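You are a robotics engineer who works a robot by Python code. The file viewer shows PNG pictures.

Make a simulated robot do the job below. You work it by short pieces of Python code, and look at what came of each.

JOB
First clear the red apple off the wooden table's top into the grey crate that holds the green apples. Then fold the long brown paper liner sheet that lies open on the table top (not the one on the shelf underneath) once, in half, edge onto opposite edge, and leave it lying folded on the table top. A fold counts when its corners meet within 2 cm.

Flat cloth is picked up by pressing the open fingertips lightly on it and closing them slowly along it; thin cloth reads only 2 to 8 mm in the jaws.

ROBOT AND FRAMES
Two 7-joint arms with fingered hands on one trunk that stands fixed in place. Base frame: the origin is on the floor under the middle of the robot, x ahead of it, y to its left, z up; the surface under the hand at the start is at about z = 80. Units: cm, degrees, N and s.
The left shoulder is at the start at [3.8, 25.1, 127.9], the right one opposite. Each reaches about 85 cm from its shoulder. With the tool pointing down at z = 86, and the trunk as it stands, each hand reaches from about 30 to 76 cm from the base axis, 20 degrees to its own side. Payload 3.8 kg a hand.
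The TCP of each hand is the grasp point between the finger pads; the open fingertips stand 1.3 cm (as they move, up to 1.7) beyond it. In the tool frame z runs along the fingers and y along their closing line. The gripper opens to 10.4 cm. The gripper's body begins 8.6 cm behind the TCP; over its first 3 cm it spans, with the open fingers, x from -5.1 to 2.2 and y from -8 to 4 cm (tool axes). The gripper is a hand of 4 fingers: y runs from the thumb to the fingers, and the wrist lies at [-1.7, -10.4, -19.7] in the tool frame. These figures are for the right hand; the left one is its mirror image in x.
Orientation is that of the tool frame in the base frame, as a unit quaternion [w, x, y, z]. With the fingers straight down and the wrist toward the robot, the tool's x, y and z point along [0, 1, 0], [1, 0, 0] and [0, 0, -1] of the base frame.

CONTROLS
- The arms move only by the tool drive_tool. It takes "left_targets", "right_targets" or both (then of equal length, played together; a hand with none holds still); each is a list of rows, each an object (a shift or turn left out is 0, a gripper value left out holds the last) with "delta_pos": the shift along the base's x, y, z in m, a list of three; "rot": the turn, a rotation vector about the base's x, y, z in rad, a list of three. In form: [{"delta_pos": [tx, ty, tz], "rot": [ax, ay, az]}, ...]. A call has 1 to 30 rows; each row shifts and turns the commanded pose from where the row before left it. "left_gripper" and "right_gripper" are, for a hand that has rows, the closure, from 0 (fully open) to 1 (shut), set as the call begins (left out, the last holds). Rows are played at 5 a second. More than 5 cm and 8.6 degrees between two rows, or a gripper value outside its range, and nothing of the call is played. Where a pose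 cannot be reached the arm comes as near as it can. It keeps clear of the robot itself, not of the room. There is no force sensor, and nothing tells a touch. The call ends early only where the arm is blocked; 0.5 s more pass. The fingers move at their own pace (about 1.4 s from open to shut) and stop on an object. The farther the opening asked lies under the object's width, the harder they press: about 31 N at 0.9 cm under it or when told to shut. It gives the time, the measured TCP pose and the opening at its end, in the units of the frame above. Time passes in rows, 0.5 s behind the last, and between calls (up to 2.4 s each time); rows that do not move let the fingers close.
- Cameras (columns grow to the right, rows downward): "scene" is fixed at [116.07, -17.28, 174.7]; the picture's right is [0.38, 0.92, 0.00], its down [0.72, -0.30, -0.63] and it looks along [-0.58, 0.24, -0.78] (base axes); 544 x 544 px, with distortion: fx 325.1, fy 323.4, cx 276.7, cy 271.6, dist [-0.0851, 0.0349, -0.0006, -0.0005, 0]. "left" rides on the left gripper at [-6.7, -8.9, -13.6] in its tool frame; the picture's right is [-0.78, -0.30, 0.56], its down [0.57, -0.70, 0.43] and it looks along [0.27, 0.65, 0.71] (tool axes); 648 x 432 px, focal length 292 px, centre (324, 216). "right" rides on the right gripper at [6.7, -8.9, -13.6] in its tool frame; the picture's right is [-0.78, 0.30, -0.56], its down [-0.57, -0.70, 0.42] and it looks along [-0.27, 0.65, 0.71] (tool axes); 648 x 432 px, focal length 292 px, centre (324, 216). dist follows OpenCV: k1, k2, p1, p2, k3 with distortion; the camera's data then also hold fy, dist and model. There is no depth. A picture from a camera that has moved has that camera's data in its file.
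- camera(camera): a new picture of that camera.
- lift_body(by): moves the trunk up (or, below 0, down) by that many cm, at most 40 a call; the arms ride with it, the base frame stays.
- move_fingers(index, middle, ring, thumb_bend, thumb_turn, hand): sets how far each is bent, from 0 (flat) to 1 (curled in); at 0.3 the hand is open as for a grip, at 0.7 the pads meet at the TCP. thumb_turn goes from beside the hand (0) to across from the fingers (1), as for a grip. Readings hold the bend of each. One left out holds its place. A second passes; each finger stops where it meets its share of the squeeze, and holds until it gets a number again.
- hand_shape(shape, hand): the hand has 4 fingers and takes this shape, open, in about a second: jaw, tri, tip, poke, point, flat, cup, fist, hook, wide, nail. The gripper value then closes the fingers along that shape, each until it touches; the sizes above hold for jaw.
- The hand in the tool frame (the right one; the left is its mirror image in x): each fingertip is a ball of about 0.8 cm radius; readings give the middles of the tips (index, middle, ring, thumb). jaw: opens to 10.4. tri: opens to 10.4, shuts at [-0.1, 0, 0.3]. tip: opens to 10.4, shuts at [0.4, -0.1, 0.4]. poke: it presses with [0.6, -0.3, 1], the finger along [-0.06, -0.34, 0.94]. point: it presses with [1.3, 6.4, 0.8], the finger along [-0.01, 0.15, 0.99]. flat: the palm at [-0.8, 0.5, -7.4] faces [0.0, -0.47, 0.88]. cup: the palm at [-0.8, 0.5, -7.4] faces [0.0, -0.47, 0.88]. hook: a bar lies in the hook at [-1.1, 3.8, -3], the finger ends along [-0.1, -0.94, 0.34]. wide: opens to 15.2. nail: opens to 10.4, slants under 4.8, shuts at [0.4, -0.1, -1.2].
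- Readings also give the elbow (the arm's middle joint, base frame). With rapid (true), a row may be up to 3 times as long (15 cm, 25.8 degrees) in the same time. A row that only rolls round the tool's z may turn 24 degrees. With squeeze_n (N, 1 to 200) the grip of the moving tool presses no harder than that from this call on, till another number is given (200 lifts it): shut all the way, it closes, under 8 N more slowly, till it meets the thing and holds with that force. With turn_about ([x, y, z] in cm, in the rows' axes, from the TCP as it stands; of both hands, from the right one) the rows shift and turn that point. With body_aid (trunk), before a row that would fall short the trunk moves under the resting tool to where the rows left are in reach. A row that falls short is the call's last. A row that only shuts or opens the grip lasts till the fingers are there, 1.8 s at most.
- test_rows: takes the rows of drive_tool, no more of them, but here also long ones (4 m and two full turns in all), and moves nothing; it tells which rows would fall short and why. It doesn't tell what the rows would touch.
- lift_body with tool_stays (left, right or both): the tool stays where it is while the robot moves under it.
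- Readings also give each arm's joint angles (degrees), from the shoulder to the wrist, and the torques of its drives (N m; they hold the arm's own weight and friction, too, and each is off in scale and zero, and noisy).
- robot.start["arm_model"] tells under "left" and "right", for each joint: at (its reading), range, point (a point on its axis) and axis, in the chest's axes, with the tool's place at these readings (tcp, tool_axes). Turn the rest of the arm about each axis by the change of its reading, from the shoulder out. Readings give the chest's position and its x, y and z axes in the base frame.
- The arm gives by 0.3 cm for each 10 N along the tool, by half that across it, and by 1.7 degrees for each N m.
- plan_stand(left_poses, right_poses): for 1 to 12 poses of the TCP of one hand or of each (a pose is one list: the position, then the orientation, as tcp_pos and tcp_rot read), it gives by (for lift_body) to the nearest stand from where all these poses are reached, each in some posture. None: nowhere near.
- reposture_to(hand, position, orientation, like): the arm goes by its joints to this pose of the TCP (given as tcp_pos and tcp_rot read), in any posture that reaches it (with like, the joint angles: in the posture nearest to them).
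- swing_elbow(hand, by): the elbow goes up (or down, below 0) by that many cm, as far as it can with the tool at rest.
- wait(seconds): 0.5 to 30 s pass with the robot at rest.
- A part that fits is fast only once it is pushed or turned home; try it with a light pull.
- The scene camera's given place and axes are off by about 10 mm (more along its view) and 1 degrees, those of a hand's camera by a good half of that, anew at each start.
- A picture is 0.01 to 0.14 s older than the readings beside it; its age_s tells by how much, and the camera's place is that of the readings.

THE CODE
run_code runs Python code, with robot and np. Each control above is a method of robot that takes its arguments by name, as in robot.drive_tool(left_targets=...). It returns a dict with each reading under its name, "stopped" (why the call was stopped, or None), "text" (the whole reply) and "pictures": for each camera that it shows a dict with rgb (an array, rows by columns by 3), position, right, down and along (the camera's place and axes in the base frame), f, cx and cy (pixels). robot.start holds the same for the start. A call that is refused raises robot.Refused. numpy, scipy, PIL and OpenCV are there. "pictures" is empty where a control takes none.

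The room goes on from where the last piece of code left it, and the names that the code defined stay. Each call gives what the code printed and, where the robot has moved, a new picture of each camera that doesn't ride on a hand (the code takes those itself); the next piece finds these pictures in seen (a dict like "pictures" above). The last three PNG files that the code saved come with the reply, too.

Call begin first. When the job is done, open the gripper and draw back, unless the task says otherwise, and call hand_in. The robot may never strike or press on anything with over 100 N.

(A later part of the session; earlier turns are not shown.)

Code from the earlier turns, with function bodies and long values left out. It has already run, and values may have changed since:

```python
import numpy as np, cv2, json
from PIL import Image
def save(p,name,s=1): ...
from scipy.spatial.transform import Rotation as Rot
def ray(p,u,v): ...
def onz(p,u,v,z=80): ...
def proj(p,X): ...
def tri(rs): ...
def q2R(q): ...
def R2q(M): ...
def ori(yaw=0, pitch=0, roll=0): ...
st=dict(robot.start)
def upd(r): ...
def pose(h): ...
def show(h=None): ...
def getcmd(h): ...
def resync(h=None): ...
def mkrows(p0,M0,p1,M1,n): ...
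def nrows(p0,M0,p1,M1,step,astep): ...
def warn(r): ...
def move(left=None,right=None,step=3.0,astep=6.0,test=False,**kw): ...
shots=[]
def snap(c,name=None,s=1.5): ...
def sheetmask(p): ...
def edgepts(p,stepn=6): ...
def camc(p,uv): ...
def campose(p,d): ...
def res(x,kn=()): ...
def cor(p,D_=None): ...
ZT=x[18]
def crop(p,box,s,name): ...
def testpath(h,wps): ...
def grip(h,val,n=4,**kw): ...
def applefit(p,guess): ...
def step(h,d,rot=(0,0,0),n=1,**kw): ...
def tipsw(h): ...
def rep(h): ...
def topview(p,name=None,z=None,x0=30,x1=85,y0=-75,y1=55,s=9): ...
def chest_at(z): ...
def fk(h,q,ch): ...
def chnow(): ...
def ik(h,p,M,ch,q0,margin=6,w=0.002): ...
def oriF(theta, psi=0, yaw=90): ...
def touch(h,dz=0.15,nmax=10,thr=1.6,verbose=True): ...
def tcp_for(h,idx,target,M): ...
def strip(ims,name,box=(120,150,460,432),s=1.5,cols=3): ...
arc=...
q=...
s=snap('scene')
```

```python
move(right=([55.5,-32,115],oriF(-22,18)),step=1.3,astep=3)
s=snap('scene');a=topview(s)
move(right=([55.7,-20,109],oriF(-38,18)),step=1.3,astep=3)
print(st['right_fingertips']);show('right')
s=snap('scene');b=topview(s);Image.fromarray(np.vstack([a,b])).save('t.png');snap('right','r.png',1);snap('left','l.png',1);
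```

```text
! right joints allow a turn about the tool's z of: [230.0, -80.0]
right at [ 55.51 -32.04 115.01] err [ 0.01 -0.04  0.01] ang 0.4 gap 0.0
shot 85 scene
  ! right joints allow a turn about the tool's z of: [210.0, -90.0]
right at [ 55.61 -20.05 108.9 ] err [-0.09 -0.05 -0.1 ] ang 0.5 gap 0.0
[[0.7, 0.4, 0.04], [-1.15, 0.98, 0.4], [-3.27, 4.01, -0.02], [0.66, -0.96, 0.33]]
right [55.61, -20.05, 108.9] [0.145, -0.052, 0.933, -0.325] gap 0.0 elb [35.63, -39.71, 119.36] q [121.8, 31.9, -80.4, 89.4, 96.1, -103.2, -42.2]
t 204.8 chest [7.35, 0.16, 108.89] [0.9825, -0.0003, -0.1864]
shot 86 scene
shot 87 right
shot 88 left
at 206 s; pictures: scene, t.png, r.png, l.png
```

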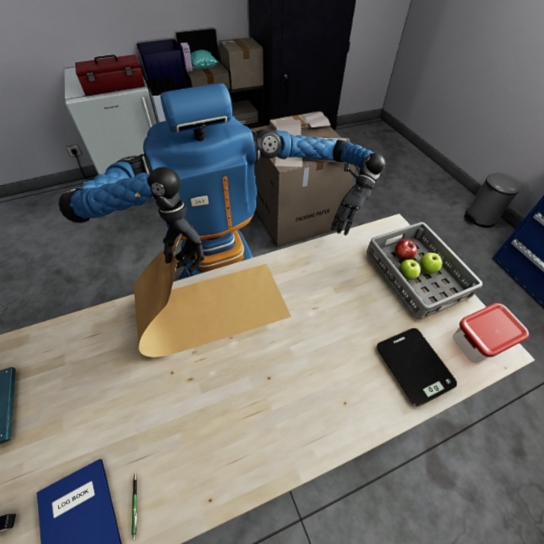

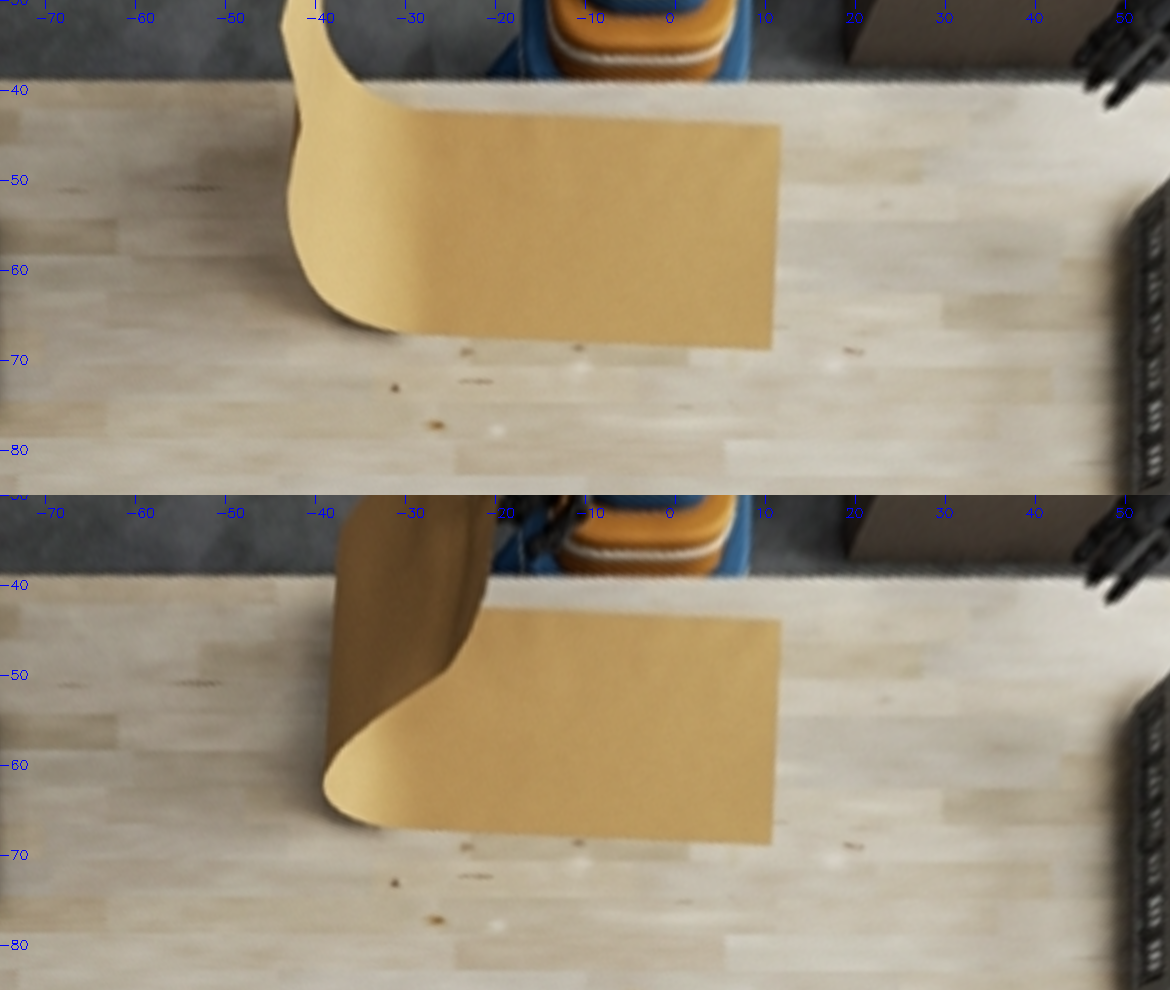

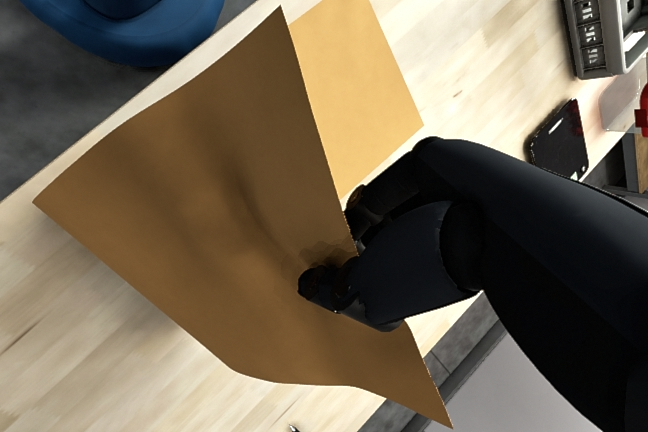

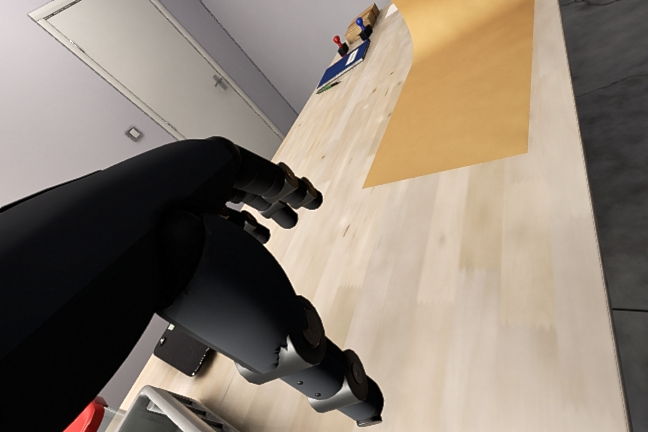

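```python
Ml=ori(-80,-8)
pl=tcp_for('left',[0,1],[56,6,81.6],Ml);print(pl)
testpath('left',[(pl+[0,10,7],Ml),(pl,Ml),(pl+[0,-7,0],Ml)])
move(left=(pl+[0,8,6],Ml));move(left=(pl+[0,0,2],Ml),step=2);move(left=(pl,Ml),step=1)
print(touch('left',nmax=8,thr=1.1));show('left')
```

```text
[55.01 11.76 82.75]
every row is in reach
left fingertips at the last pose, as now bent (base frame): [[54.8, -1.3, 81.6], [57.0, -1.0, 81.5], [59.4, -0.6, 81.9], [53.9, 10.4, 83.5]]
  ! left joints allow a turn about the tool's z of: [140.0, -210.0]
left at [55.02 19.56 88.76] err [ 0.01 -0.2   0.01] ang 0.2 gap 10.16
  ! left joints allow a turn about the tool's z of: [140.0, -190.0]
left at [54.95 11.75 84.67] err [-0.06 -0.01 -0.08] ang 0.6 gap 10.16
  ! left joints allow a turn about the tool's z of: [140.0, -190.0]
left at [54.96 11.74 82.83] err [-0.05 -0.02  0.08] ang 0.3 gap 10.16
[55.01 11.76 82.48] tipz [81.45 81.27 81.65 83.14] gap 10.16 bend [0.31, 0.3, 0.3, 0.29, 0.98] tq [16.08, 1.15, 6.54, 2.75, 0.48, 0.57, 0.04]
[54.97 11.73 82.35] tipz [81.32 81.14 81.52 83.01] gap 10.16 bend [0.31, 0.3, 0.3, 0.29, 0.98] tq [16.08, 1.01, 6.15, 3.06, 0.35, 0.64, 0.05]
[54.97 11.72 82.18] tipz [81.15 80.97 81.35 82.84] gap 10.16 bend [0.31, 0.3, 0.3, 0.29, 0.98] tq [16.21, 0.03, 6.23, 3.09, 0.35, 0.63, 0.06]
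[54.93 11.78 82.19] tipz [81.17 80.99 81.38 82.84] gap 10.16 bend [0.31, 0.3, 0.3, 0.29, 0.98] tq [15.18, 1.12, 5.98, 2.82, 0.31, 0.52, 0.0]
[54.93 11.74 82.17] tipz [81.16 80.98 81.37 82.81] gap 10.16 bend [0.31, 0.3, 0.3, 0.29, 0.98] tq [14.55, 0.4, 5.26, 3.0, 0.14, 0.42, 0.1]
True
left [54.93, 11.74, 82.17] [-0.065, 0.994, 0.087, -0.004] gap 10.16 elb [33.98, 39.0, 93.62] q [66.0, 29.4, -49.0, 94.2, 74.6, -85.8, -29.7]
t 215.3 chest [7.37, 0.04, 108.87] [0.9824, 0.0, -0.1866]
at 215 s; pictures: scene
```

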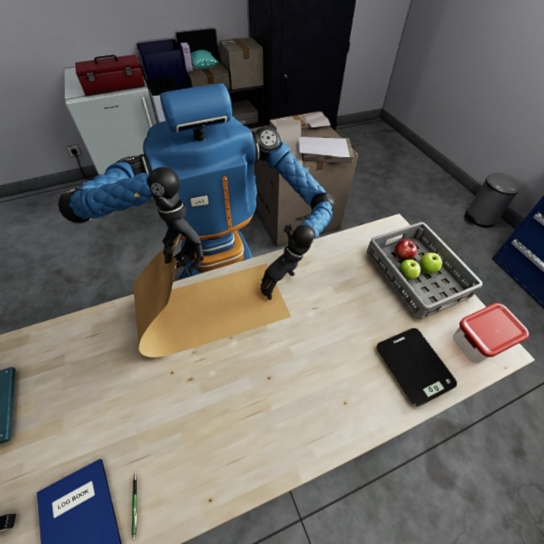

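```python
step('left',[-0.25,-3.5,0],n=6);rep('left');s=snap('scene');a=topview(s)
step('left',[-0.25,-3.5,0],n=6);rep('left')
step('left',[0,0,3],n=3)
move(left=([52,27,93],ori(-70,10)))
s=snap('scene');b=topview(s);Image.fromarray(np.vstack([a,b])).save('t.png');snap('right','r.png',1);snap('left','l.png',1.5);
```

```text
[54.9   8.26 82.04] tipz [81.02 80.97 81.23 82.69] gap 10.09 bend [0.31, 0.3, 0.3, 0.29, 0.98] tq [15.41, -0.65, 5.03, 3.35, 0.24, 0.38, 0.11]
shot 89 scene
[54.48  4.77 82.06] tipz [81.06 80.88 81.27 82.69] gap 10.17 bend [0.31, 0.3, 0.3, 0.29, 0.98] tq [15.33, -1.03, 4.66, 2.69, 0.16, 0.36, 0.05]
  ! left joints allow a turn about the tool's z of: [150.0, -190.0]
left at [51.99 26.93 93.06] err [-0.01 -0.07  0.06] ang 0.2 gap 10.17
shot 90 scene
shot 91 right
shot 92 left
at 221 s; pictures: scene, t.png, r.png, l.png
```

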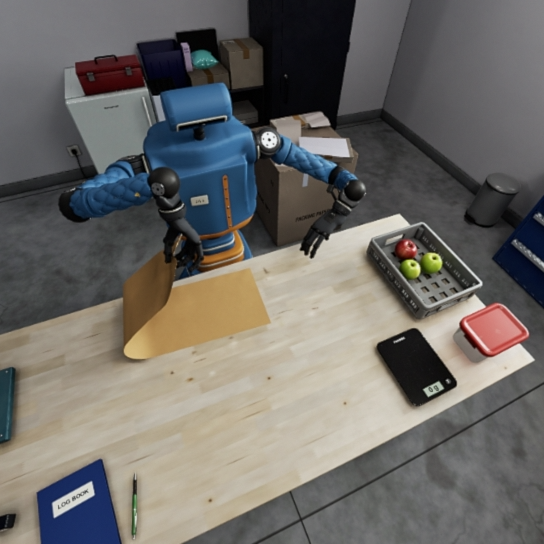

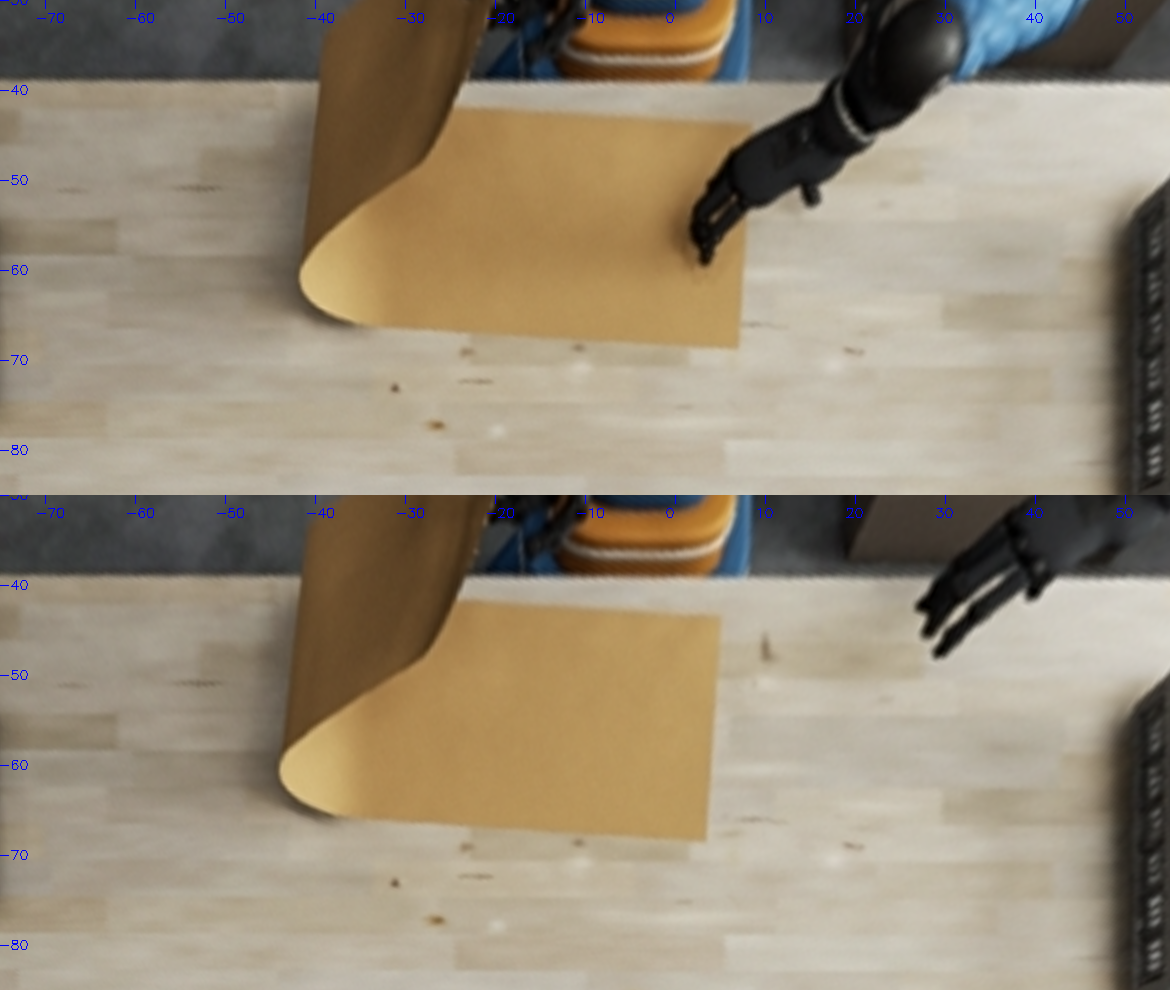

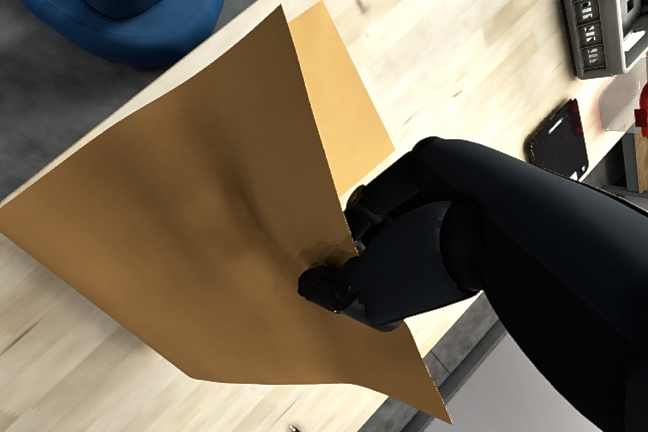

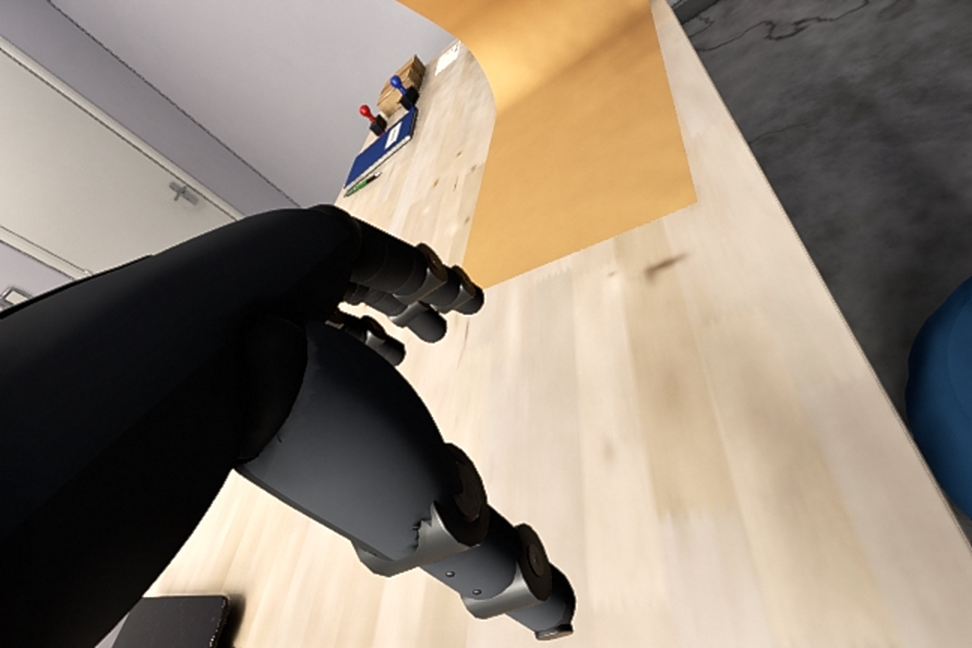

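```python
move(right=([55.2,-10,102],oriF(-48,18,87.5)),step=1.3,astep=3)
move(right=([55.3,-3,95],oriF(-56,18,86.5)),step=1.0,astep=3)
print(st['right_fingertips']);show('right')
s=snap('scene');crop(s,(100,220,300,390),5,'c.png');snap('right','r.png',1.5);snap('left','l.png',1.5);
```

```text
! right joints allow a turn about the tool's z of: [160.0, -70.0]
right at [ 55.33  -9.72 102.05] err [0.13 0.28 0.05] ang 0.5 gap 0.0
  ! right joints allow a turn about the tool's z of: [120.0, -40.0]
right at [55.25 -2.97 95.05] err [-0.05  0.03  0.05] ang 0.3 gap 0.0
[[0.62, 0.31, -0.08], [-1.15, 0.98, 0.4], [-3.27, 4.01, -0.02], [0.67, -1.1, 0.22]]
right [55.25, -2.97, 95.05] [0.123, -0.044, 0.874, -0.468] gap 0.0 elb [40.24, -20.79, 115.44] q [112.1, -2.5, -95.6, 72.7, 84.9, -101.4, -26.6]
t 226.5 chest [7.14, 0.27, 109.3] [0.9831, -0.0003, -0.1831]
shot 93 scene
shot 94 right
shot 95 left
at 227 s; pictures: scene, c.png, r.png, l.png
```

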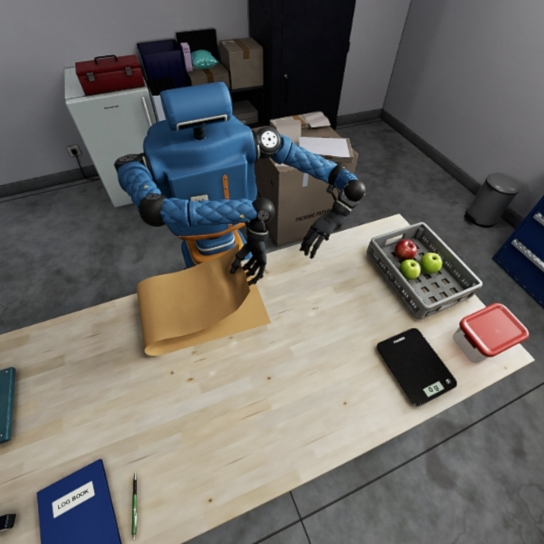

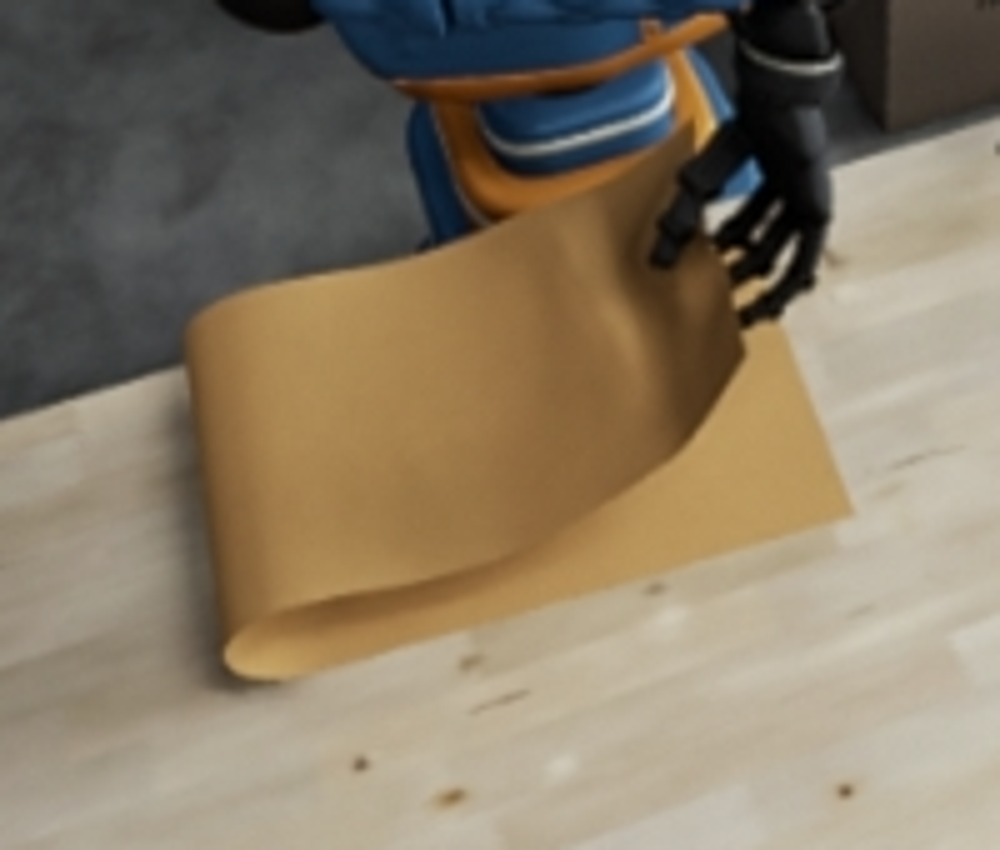

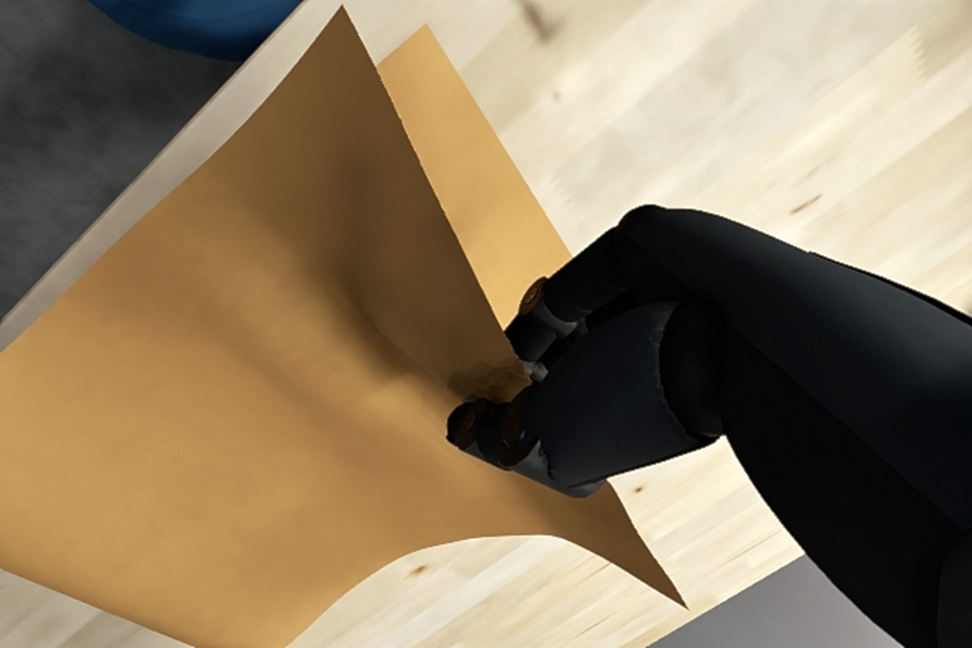

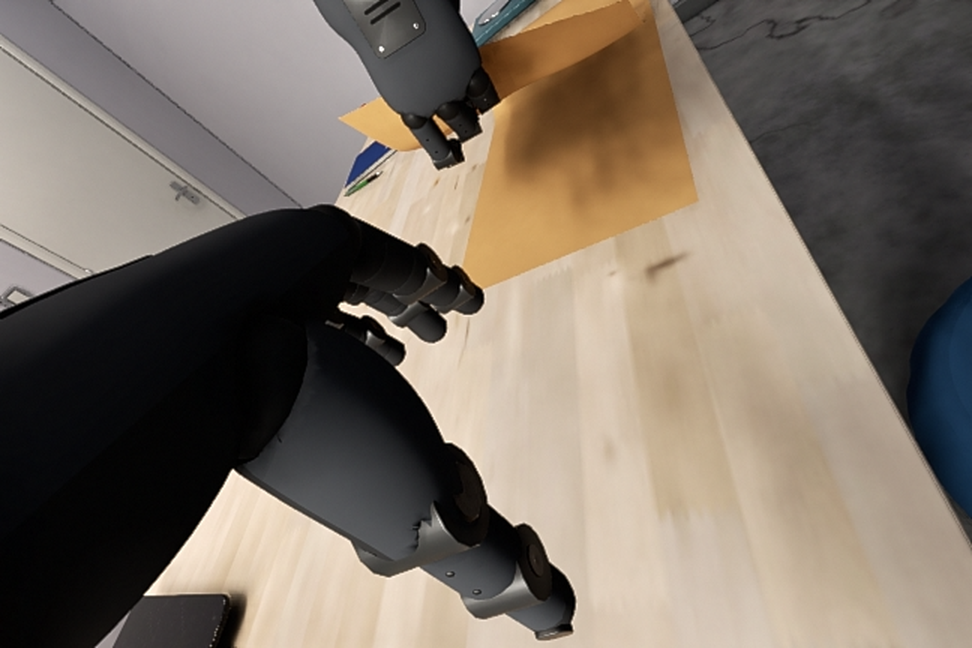

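```python
Qs,Qr,Ql=[cor(shots[i]) for i in (93,94,95)]
print('top far',tri([ray(Qs,100+746/5,220+352/5),ray(Qr,689/1.5,610/1.5),ray(Ql,339/1.5,119/1.5)]))
print('top near',tri([ray(Qs,100+692/5,220+120/5),ray(Qr,343/1.5,4/1.5)]))
print('bot near',onz(Qr,427/1.5,24/1.5,ZT),onz(Ql,697/1.5,202/1.5,ZT),'bot far',onz(Qs,100+854/5,220+514/5,ZT))
# far-edge profile on the vertical plane of the far edge
BN=np.array([43.3,5.1]);BF=np.array([68.3,3.4]);ex=(BF-BN)/np.linalg.norm(BF-BN);ey=np.array([-ex[1],ex[0]])
def onplane(Q,u,v,p0,n):
    o,d=ray(Q,u,v);n=np.r_[n,0];t=(np.r_[p0,0]-o)@n/(d@n);return o+t*d
prof=np.array([onplane(Qs,100+u/5,220+v/5,BF,ex) for u,v in [(854,514),(470,635),(300,678),(260,681),(232,672),(222,655),(240,628),(290,608),(400,587),(510,555),(600,503),(680,450),(746,352)]])
print(prof,np.linalg.norm(np.diff(prof,axis=0),axis=1).cumsum())
```

```text
top far (array([66.26, -2.49, 99.35]), [0.15, 0.11, 0.15])
top near (array([42.68,  1.81, 93.85]), [0.02, 0.02])
bot near [43.66  5.04 79.92] [43.73  4.83 79.92] bot far [68.36  3.33 79.92]
[[ 68.3    3.36  79.8 ]
 [ 66.52 -22.82  78.58]
 [ 65.79 -33.57  79.36]
 [ 65.64 -35.77  80.45]
 [ 65.56 -36.87  82.59]
 [ 65.57 -36.75  85.  ]
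 [ 65.69 -34.92  87.58]
 [ 65.91 -31.78  88.27]
 [ 66.34 -25.49  87.13]
 [ 66.79 -18.75  87.25]
 [ 67.2  -12.76  90.35]
 [ 67.56  -7.53  93.77]
 [ 67.86  -3.09 101.93]] [26.27 37.07 39.53 41.94 44.36 47.52 50.73 57.14 63.9  70.65 76.92 86.21]
at 227 s; pictures: none, as the robot has not moved
```

```python
TF=np.array([66.26,-2.49,99.35]);TN=np.array([42.68,1.81,93.85]);BN=np.array([43.5,5.0]);BF=np.array([68.36,3.33])
def align_rot(a,b):
    a=a/np.linalg.norm(a);b=b/np.linalg.norm(b);v=np.cross(a,b);return Rot.from_rotvec(v/np.linalg.norm(v)*np.arccos(a@b)).as_matrix()
p,M=pose('right');Ra=align_rot(TF-TN,np.r_[BF-BN,0]);print(Rot.from_matrix(Ra).as_rotvec(degrees=True))
mid=(TF+TN)/2;offt=M.T@(mid-p);print(offt)
M1=Rot.from_rotvec(np.radians(-6)*np.r_[(BF-BN)/25,0]).as_matrix()@Ra@M
tm=np.r_[(BF+BN)/2+[-0.1,-1.6],91.0];p1=tm-M1@offt;print(p1,M1)
testpath('right',[(p1,M1)])
print(ik('right',p1,M1,chnow(),np.array(st['right_joint angles']),margin=2))
```

```text
[ 0.87 12.92  6.38]
[-0.02  0.15 -3.15]
[56.51 -0.13 89.51] [[-0.95 -0.21  0.21]
 [-0.29  0.47 -0.83]
 [ 0.08 -0.85 -0.52]]
every row is in reach
right fingertips at the last pose, as now bent (base frame): [[55.8, -0.3, 89.4], [57.5, 0.2, 88.4], [58.8, 2.6, 85.8], [56.2, -1.3, 90.4]]
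(array([ 103.55,  -17.45,  -98.91,   42.74,   85.89, -103.4 ,  -49.4 ]), np.float64(0.0019529498936826102))
at 227 s; pictures: scene
```

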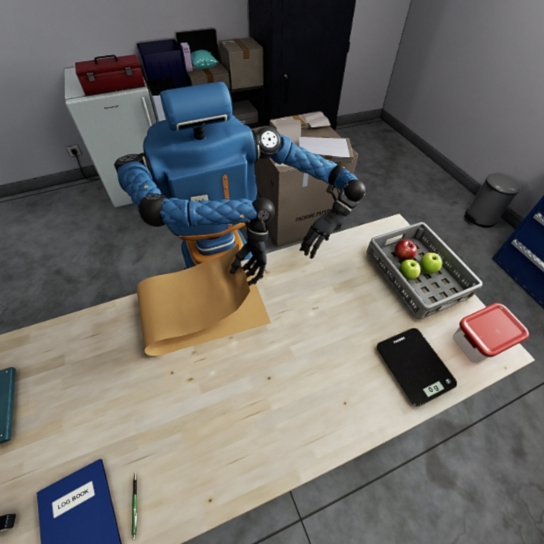

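```python
move(right=(p1,M1),step=0.7,astep=2)
print(st['right_fingertips']);show('right')
s=snap('scene');crop(s,(100,220,300,390),5,'c.png');snap('right','r.png',1.5);snap('left','l.png',1.5);
```

```text
! right joints allow a turn about the tool's z of: [120.0, -10.0]
right at [56.52 -0.39 89.52] err [ 0.01 -0.26  0.01] ang 0.2 gap 0.0
[[0.62, 0.31, -0.08], [-1.15, 0.98, 0.4], [-3.27, 4.01, -0.02], [0.67, -1.1, 0.22]]
right [56.52, -0.39, 89.52] [0.041, -0.147, 0.858, -0.49] gap 0.0 elb [38.49, -13.24, 110.57] q [104.0, -16.1, -98.4, 45.6, 86.0, -103.7, -47.7]
t 229.2 chest [7.15, 0.29, 109.3] [0.9831, -0.0003, -0.1832]
shot 96 scene
shot 97 right
shot 98 left
at 230 s; pictures: scene, c.png, r.png, l.png
```

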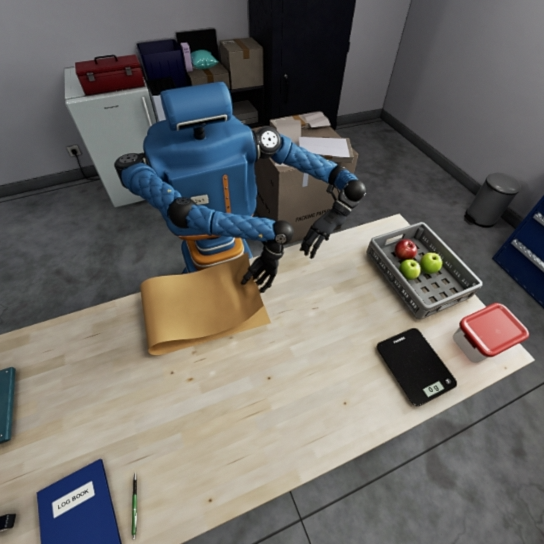

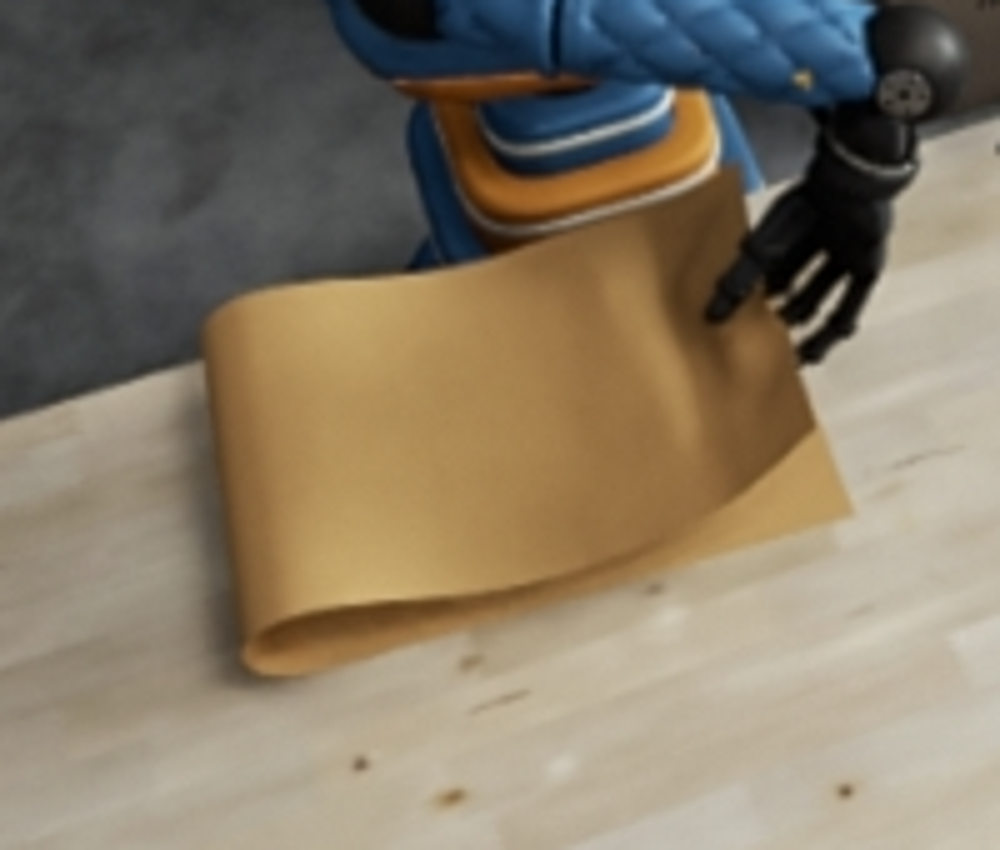

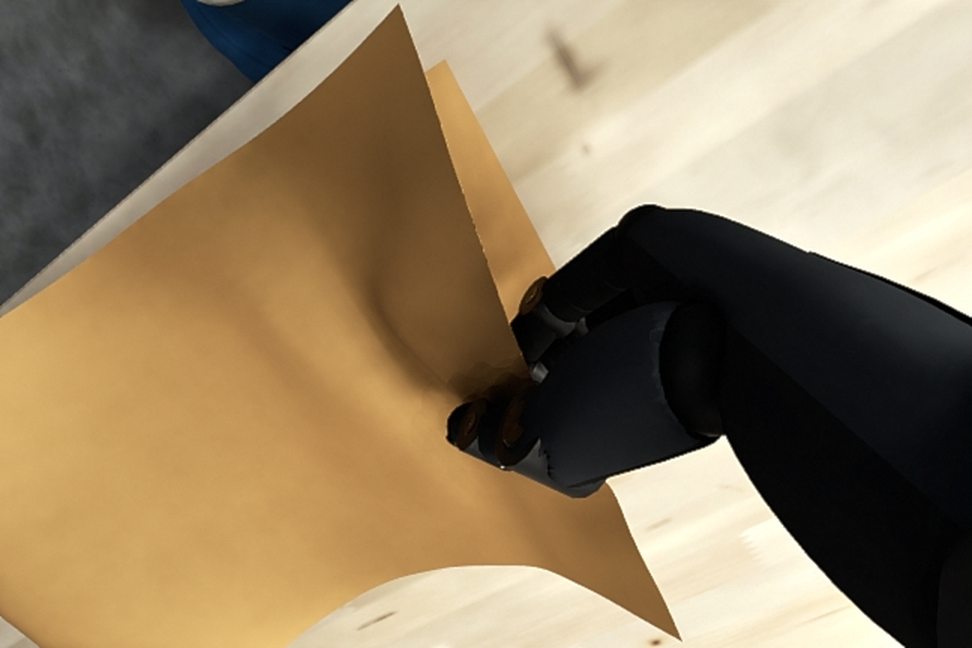

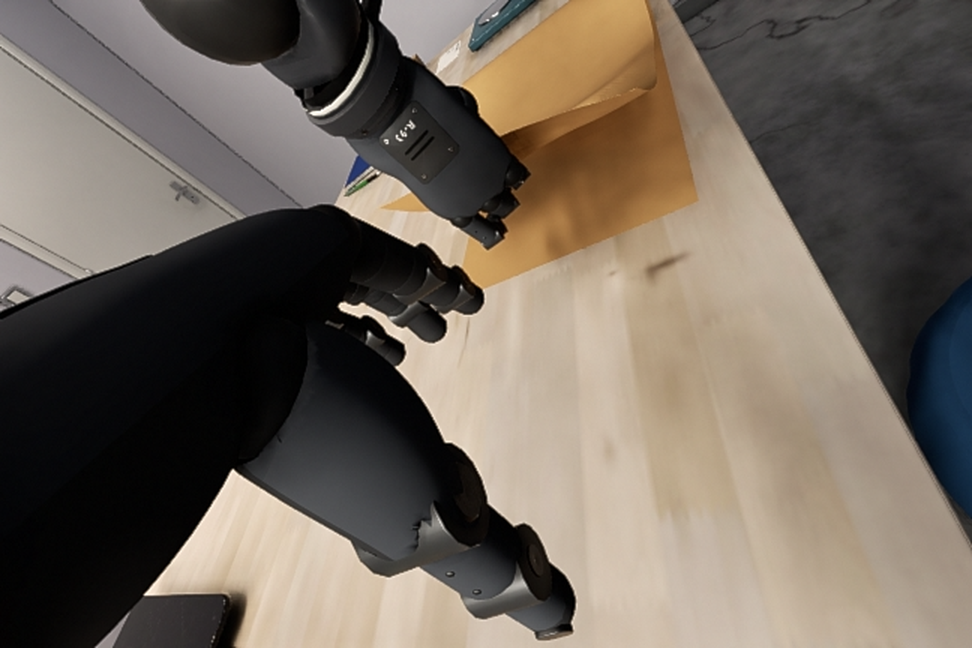

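```python
Qs,Qr,Ql=[cor(shots[i]) for i in (96,97,98)]
print('top far',tri([ray(Qs,100+816/5,220+428/5),ray(Qr,682/1.5,640/1.5),ray(Ql,381/1.5,208/1.5)]))
print('top near',tri([ray(Qs,100+737/5,220+166/5),ray(Qr,399/1.5,4/1.5),ray(Ql,655/1.5,87/1.5)]))
print('bot near',onz(Qr,445/1.5,60/1.5,ZT),onz(Ql,697/1.5,202/1.5,ZT),'bot far',onz(Qs,100+854/5,220+514/5,ZT))
BF=np.array([68.36,3.33]);ex=np.array([.9984,-.057]);
prof=np.array([onplane(Qs,100+u/5,220+v/5,BF,ex) for u,v in [(854,514),(470,633),(310,672),(275,676),(250,667),(243,650),(260,625),(300,609),(400,601),(500,591),(600,565),(680,530),(740,495),(816,428)]])
print(prof,np.linalg.norm(np.diff(prof,axis=0),axis=1).cumsum())
```

```text
top far (array([68.11,  0.76, 92.04]), [0.1, 0.23, 0.26])
top near (array([43.56,  4.35, 89.27]), [0.32, 0.11, 0.43])
bot near [43.5   4.85 79.92] [43.73  4.84 79.92] bot far [68.36  3.33 79.92]
[[ 68.36   3.33  79.92]
 [ 66.87 -22.73  79.52]
 [ 66.3  -32.69  80.64]
 [ 66.19 -34.65  81.45]
 [ 66.14 -35.6   83.48]
 [ 66.15 -35.35  85.77]
 [ 66.25 -33.68  88.1 ]
 [ 66.39 -31.19  88.6 ]
 [ 66.7  -25.8   86.15]
 [ 67.03 -20.04  83.78]
 [ 67.39 -13.7   83.31]
 [ 67.69  -8.34  84.73]
 [ 67.93  -4.27  86.86]
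 [ 68.22   0.82  92.14]] [26.11 36.15 38.27 40.52 42.82 45.69 48.23 54.16 60.39 66.77 72.32 76.92
 84.25]
at 230 s; pictures: none, as the robot has not moved
```

```python
move(left=([52,34,93],ori(-70,12)))
p,M=pose('right')
move(right=(p+[0,0.6,-1.8],M),step=0.5)
r=upd(robot.move_fingers(hand='right',thumb_bend=0.45,index=0.5,middle=0.5,ring=0.4));print(tipsw('right'))
a=snap('right')
r=upd(robot.move_fingers(hand='right',thumb_bend=0.3,index=0.28,middle=0.28,ring=0.28));print(tipsw('right'))
b=snap('right');strip([a['rgb'],b['rgb']],'m.png',box=(0,0,648,432),s=1.1,cols=2)
s=snap('scene');crop(s,(100,220,300,390),5,'c.png');snap('left','l.png',1.5);
```

```text
! left joints allow a turn about the tool's z of: [130.0, -200.0]
left at [52.05 34.12 93.02] err [0.05 0.12 0.02] ang 0.2 gap 10.17
  ! right joints allow a turn about the tool's z of: [120.0, 0.0]
right at [56.54  0.28 87.94] err [-0.1  -0.18  0.07] ang 0.2 gap 0.0
[[54.94  1.19 84.99]
 [56.93  1.94 84.78]
 [58.85  3.38 83.76]
 [57.28 -2.02 91.29]]
shot 99 right
[[54.2   2.43 83.  ]
 [56.39  3.33 82.36]
 [58.61  4.22 82.39]
 [57.87 -2.73 92.95]]
shot 100 right
shot 101 scene
shot 102 left
at 236 s; pictures: scene, m.png, c.png, l.png
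```

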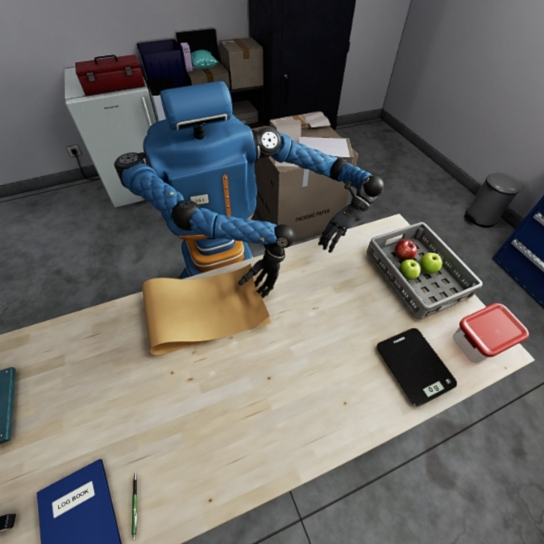

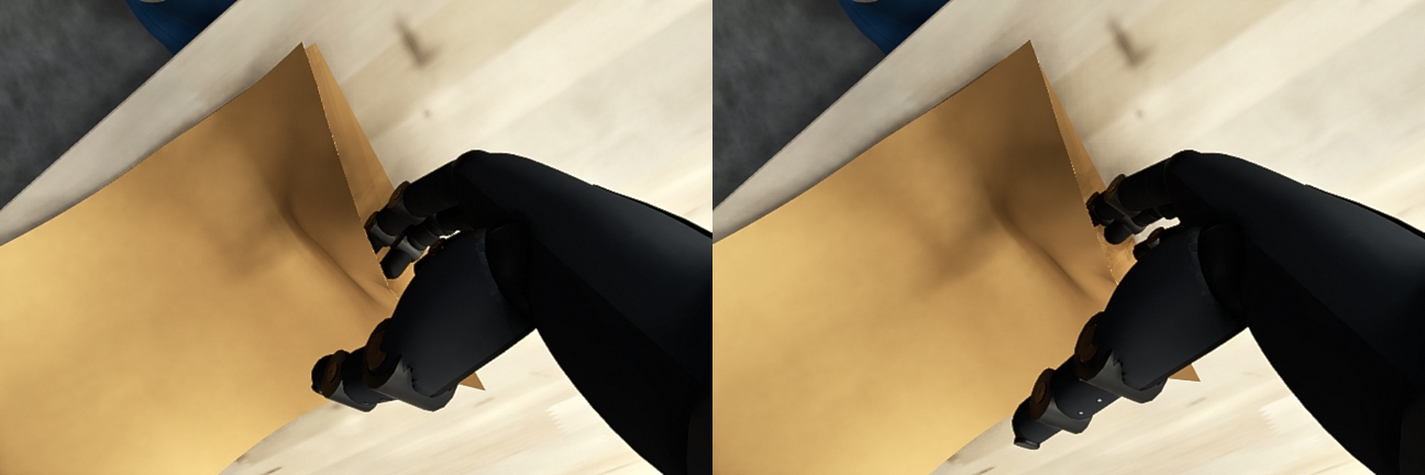

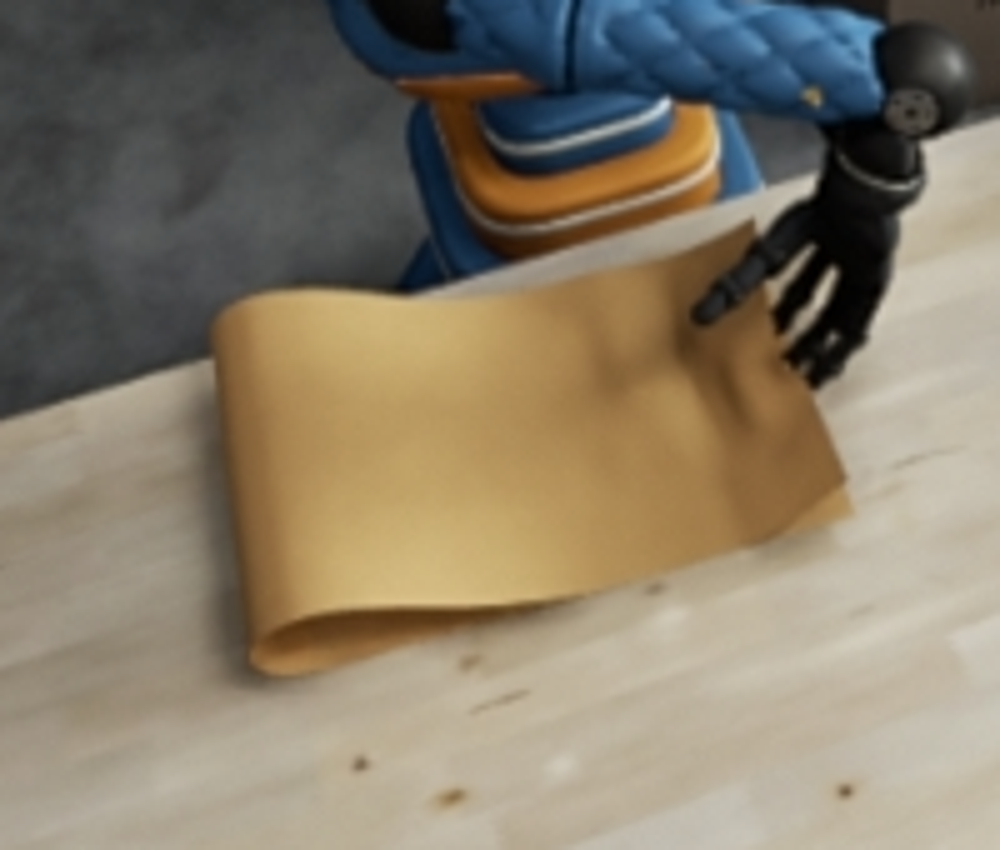

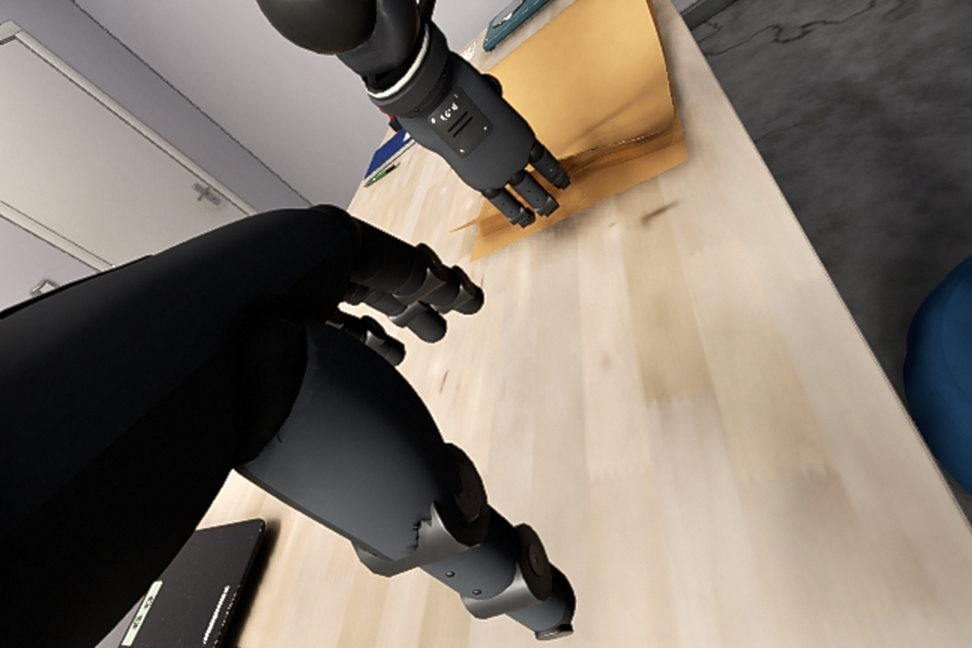

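```python
p,M=pose('right')
M2=oriF(-42,15,86)
testpath('right',[(p+[0,3,0],M2),(p+[0,3.5,8],M2)])
move(right=(p+[0,3,0],M2),step=0.6,astep=3);print(tipsw('right'))
a=snap('right')
move(right=(p+[0,3.5,8],M2),step=1.5)
b=snap('right');strip([a['rgb'],b['rgb']],'m.png',box=(0,0,648,432),s=1.1,cols=2)
s=snap('scene');crop(s,(100,220,300,390),5,'c.png');snap('left','l.png',1.5);
```

```text
every row is in reach
right fingertips at the last pose, as now bent (base frame): [[55.8, 7.8, 91.4], [58.0, 8.3, 91.5], [60.3, 8.7, 92.3], [56.3, -0.7, 99.7]]
  ! right joints allow a turn about the tool's z of: [110.0, -30.0]
right at [56.66  3.32 87.54] err [ 0.12  0.05 -0.41] ang 0.4 gap 10.79
[[55.75  7.69 83.07]
 [58.17  7.86 83.32]
 [60.42  8.24 84.01]
 [56.43 -1.22 91.43]]
shot 103 right
  ! right joints allow a turn about the tool's z of: [110.0, -30.0]
right at [56.56  3.78 96.09] err [0.02 0.01 0.14] ang 0.4 gap 10.79
shot 104 right
shot 105 scene
shot 106 left
at 240 s; pictures: scene, m.png, c.png, l.png
```

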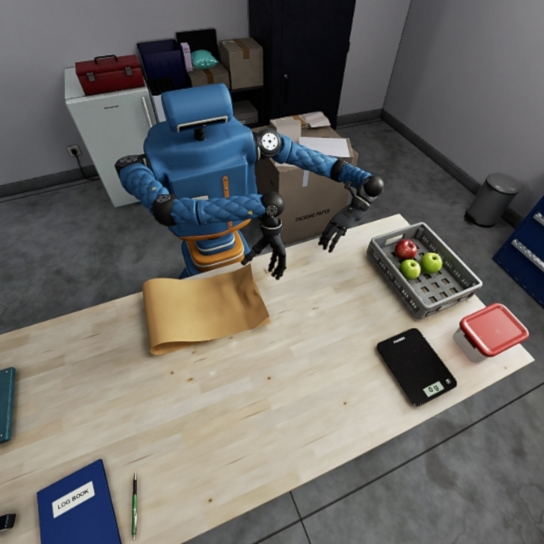

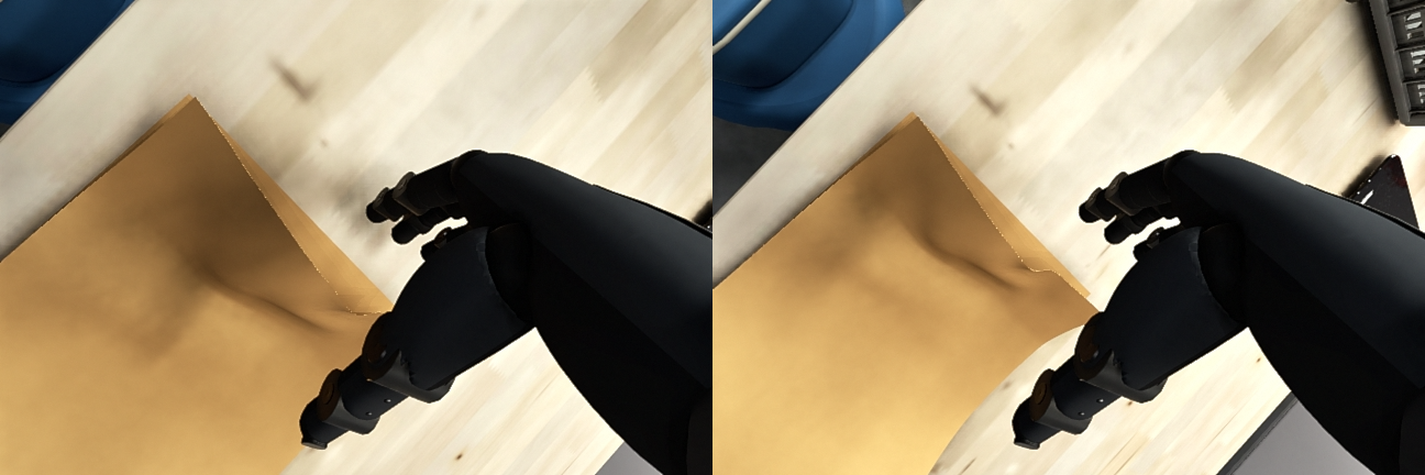

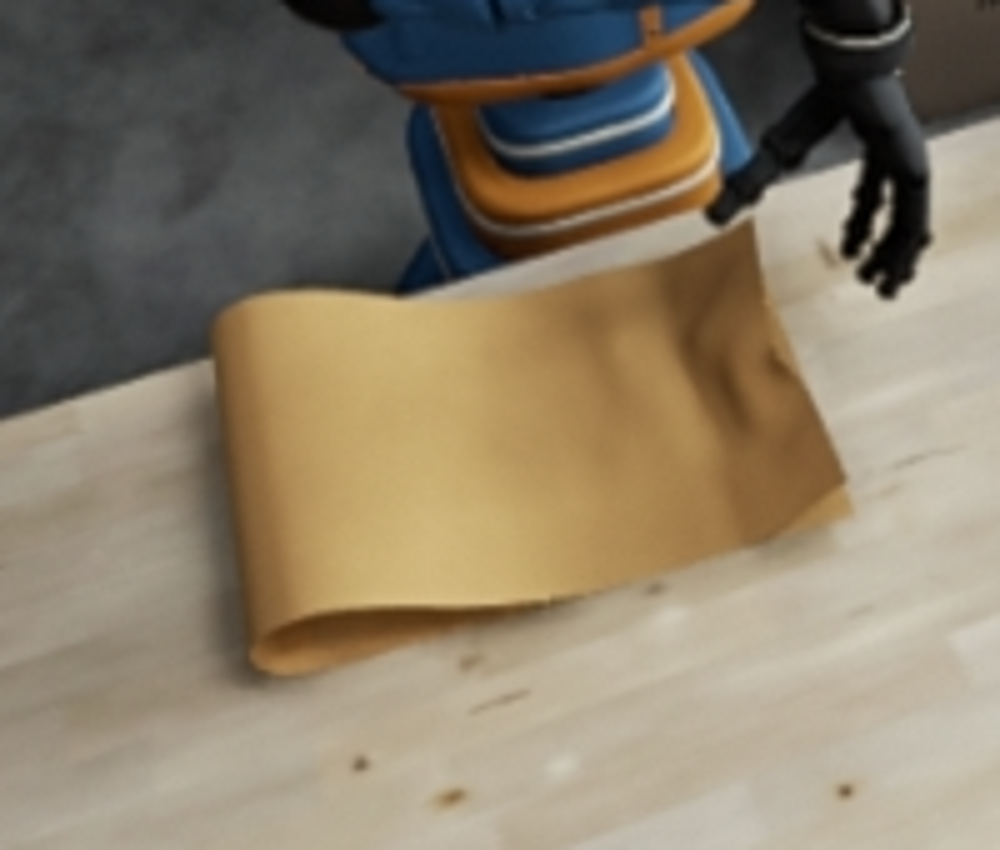

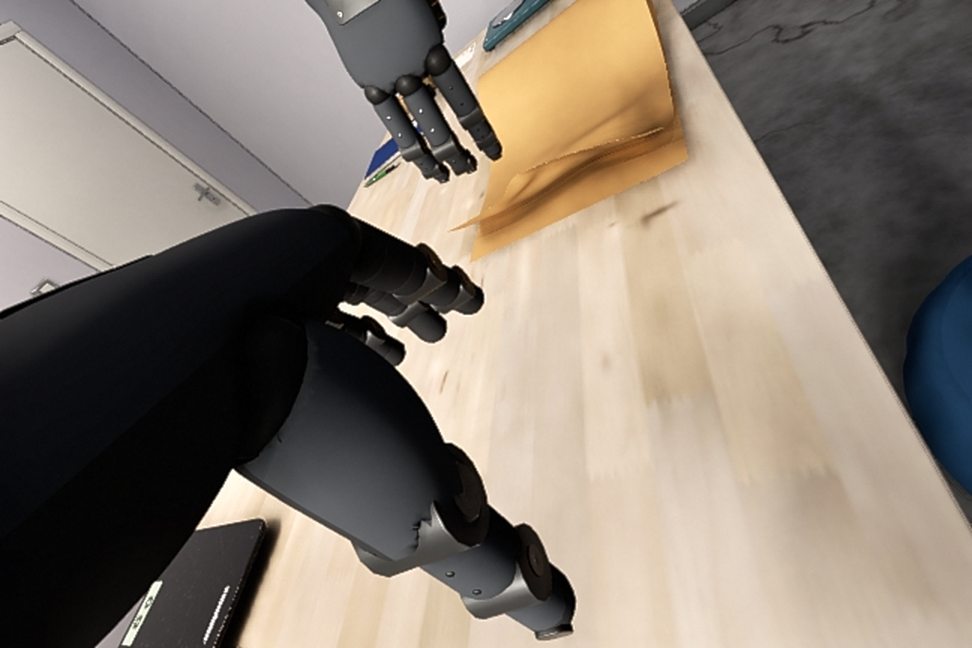

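```python
Qs,Qr,Ql,Qr2=[cor(shots[i]) for i in (105,103,106,104)]
print('top far',tri([ray(Qs,100+847/5,220+480/5),ray(Ql,450/1.5,231/1.5)]))
print('top near',tri([ray(Qs,100+753/5,220+219/5),ray(Qr,196/1.1,97/1.1),ray(Qr2,(917-712.8)/1.1,116/1.1),ray(Ql,673/1.5,125/1.5)]))
print('bot',onz(Ql,688/1.5,160/1.5,ZT),onz(Ql,470/1.5,261/1.5,ZT))
crop(shots[106],(280,40,480,190),5,'d.png')
move(right=([54,-12,103],oriF(-20,15,70)))
move(right=([46,-25,100],ori(30,5)))
show()
snap('right','r.png',1.5);
```

```text
top far (array([67.99,  2.77, 84.46]), [0.22, 0.22])
top near (array([44.1 ,  4.99, 83.41]), [0.3, 0.13, 0.15, 0.44])
bot [43.76  4.99 79.92] [68.66  2.78 79.92]
  ! right joints allow a turn about the tool's z of: [190.0, -110.0]
right at [ 53.87 -11.88 103.02] err [-0.13  0.12  0.02] ang 0.3 gap 10.79
  ! right joints allow a turn about the tool's z of: [150.0, -200.0]
right at [ 45.91 -25.31 100.07] err [-0.09 -0.31  0.07] ang 0.5 gap 10.79
left [52.03, 34.02, 92.95] [0.101, 0.979, 0.174, 0.019] gap 10.17 elb [21.84, 52.8, 97.9] q [50.1, 60.7, -17.3, 96.7, 106.1, -84.1, -46.5]
right [45.91, -25.31, 100.07] [0.024, 0.498, 0.866, 0.035] gap 10.79 elb [19.21, -55.51, 110.02] q [98.8, 76.0, -65.9, 133.5, 84.8, -69.8, 30.2]
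t 244.7 chest [7.04, 0.01, 109.07] [0.9829, -0.0001, -0.1839]
shot 107 right
at 245 s; pictures: scene, d.png, r.png
```

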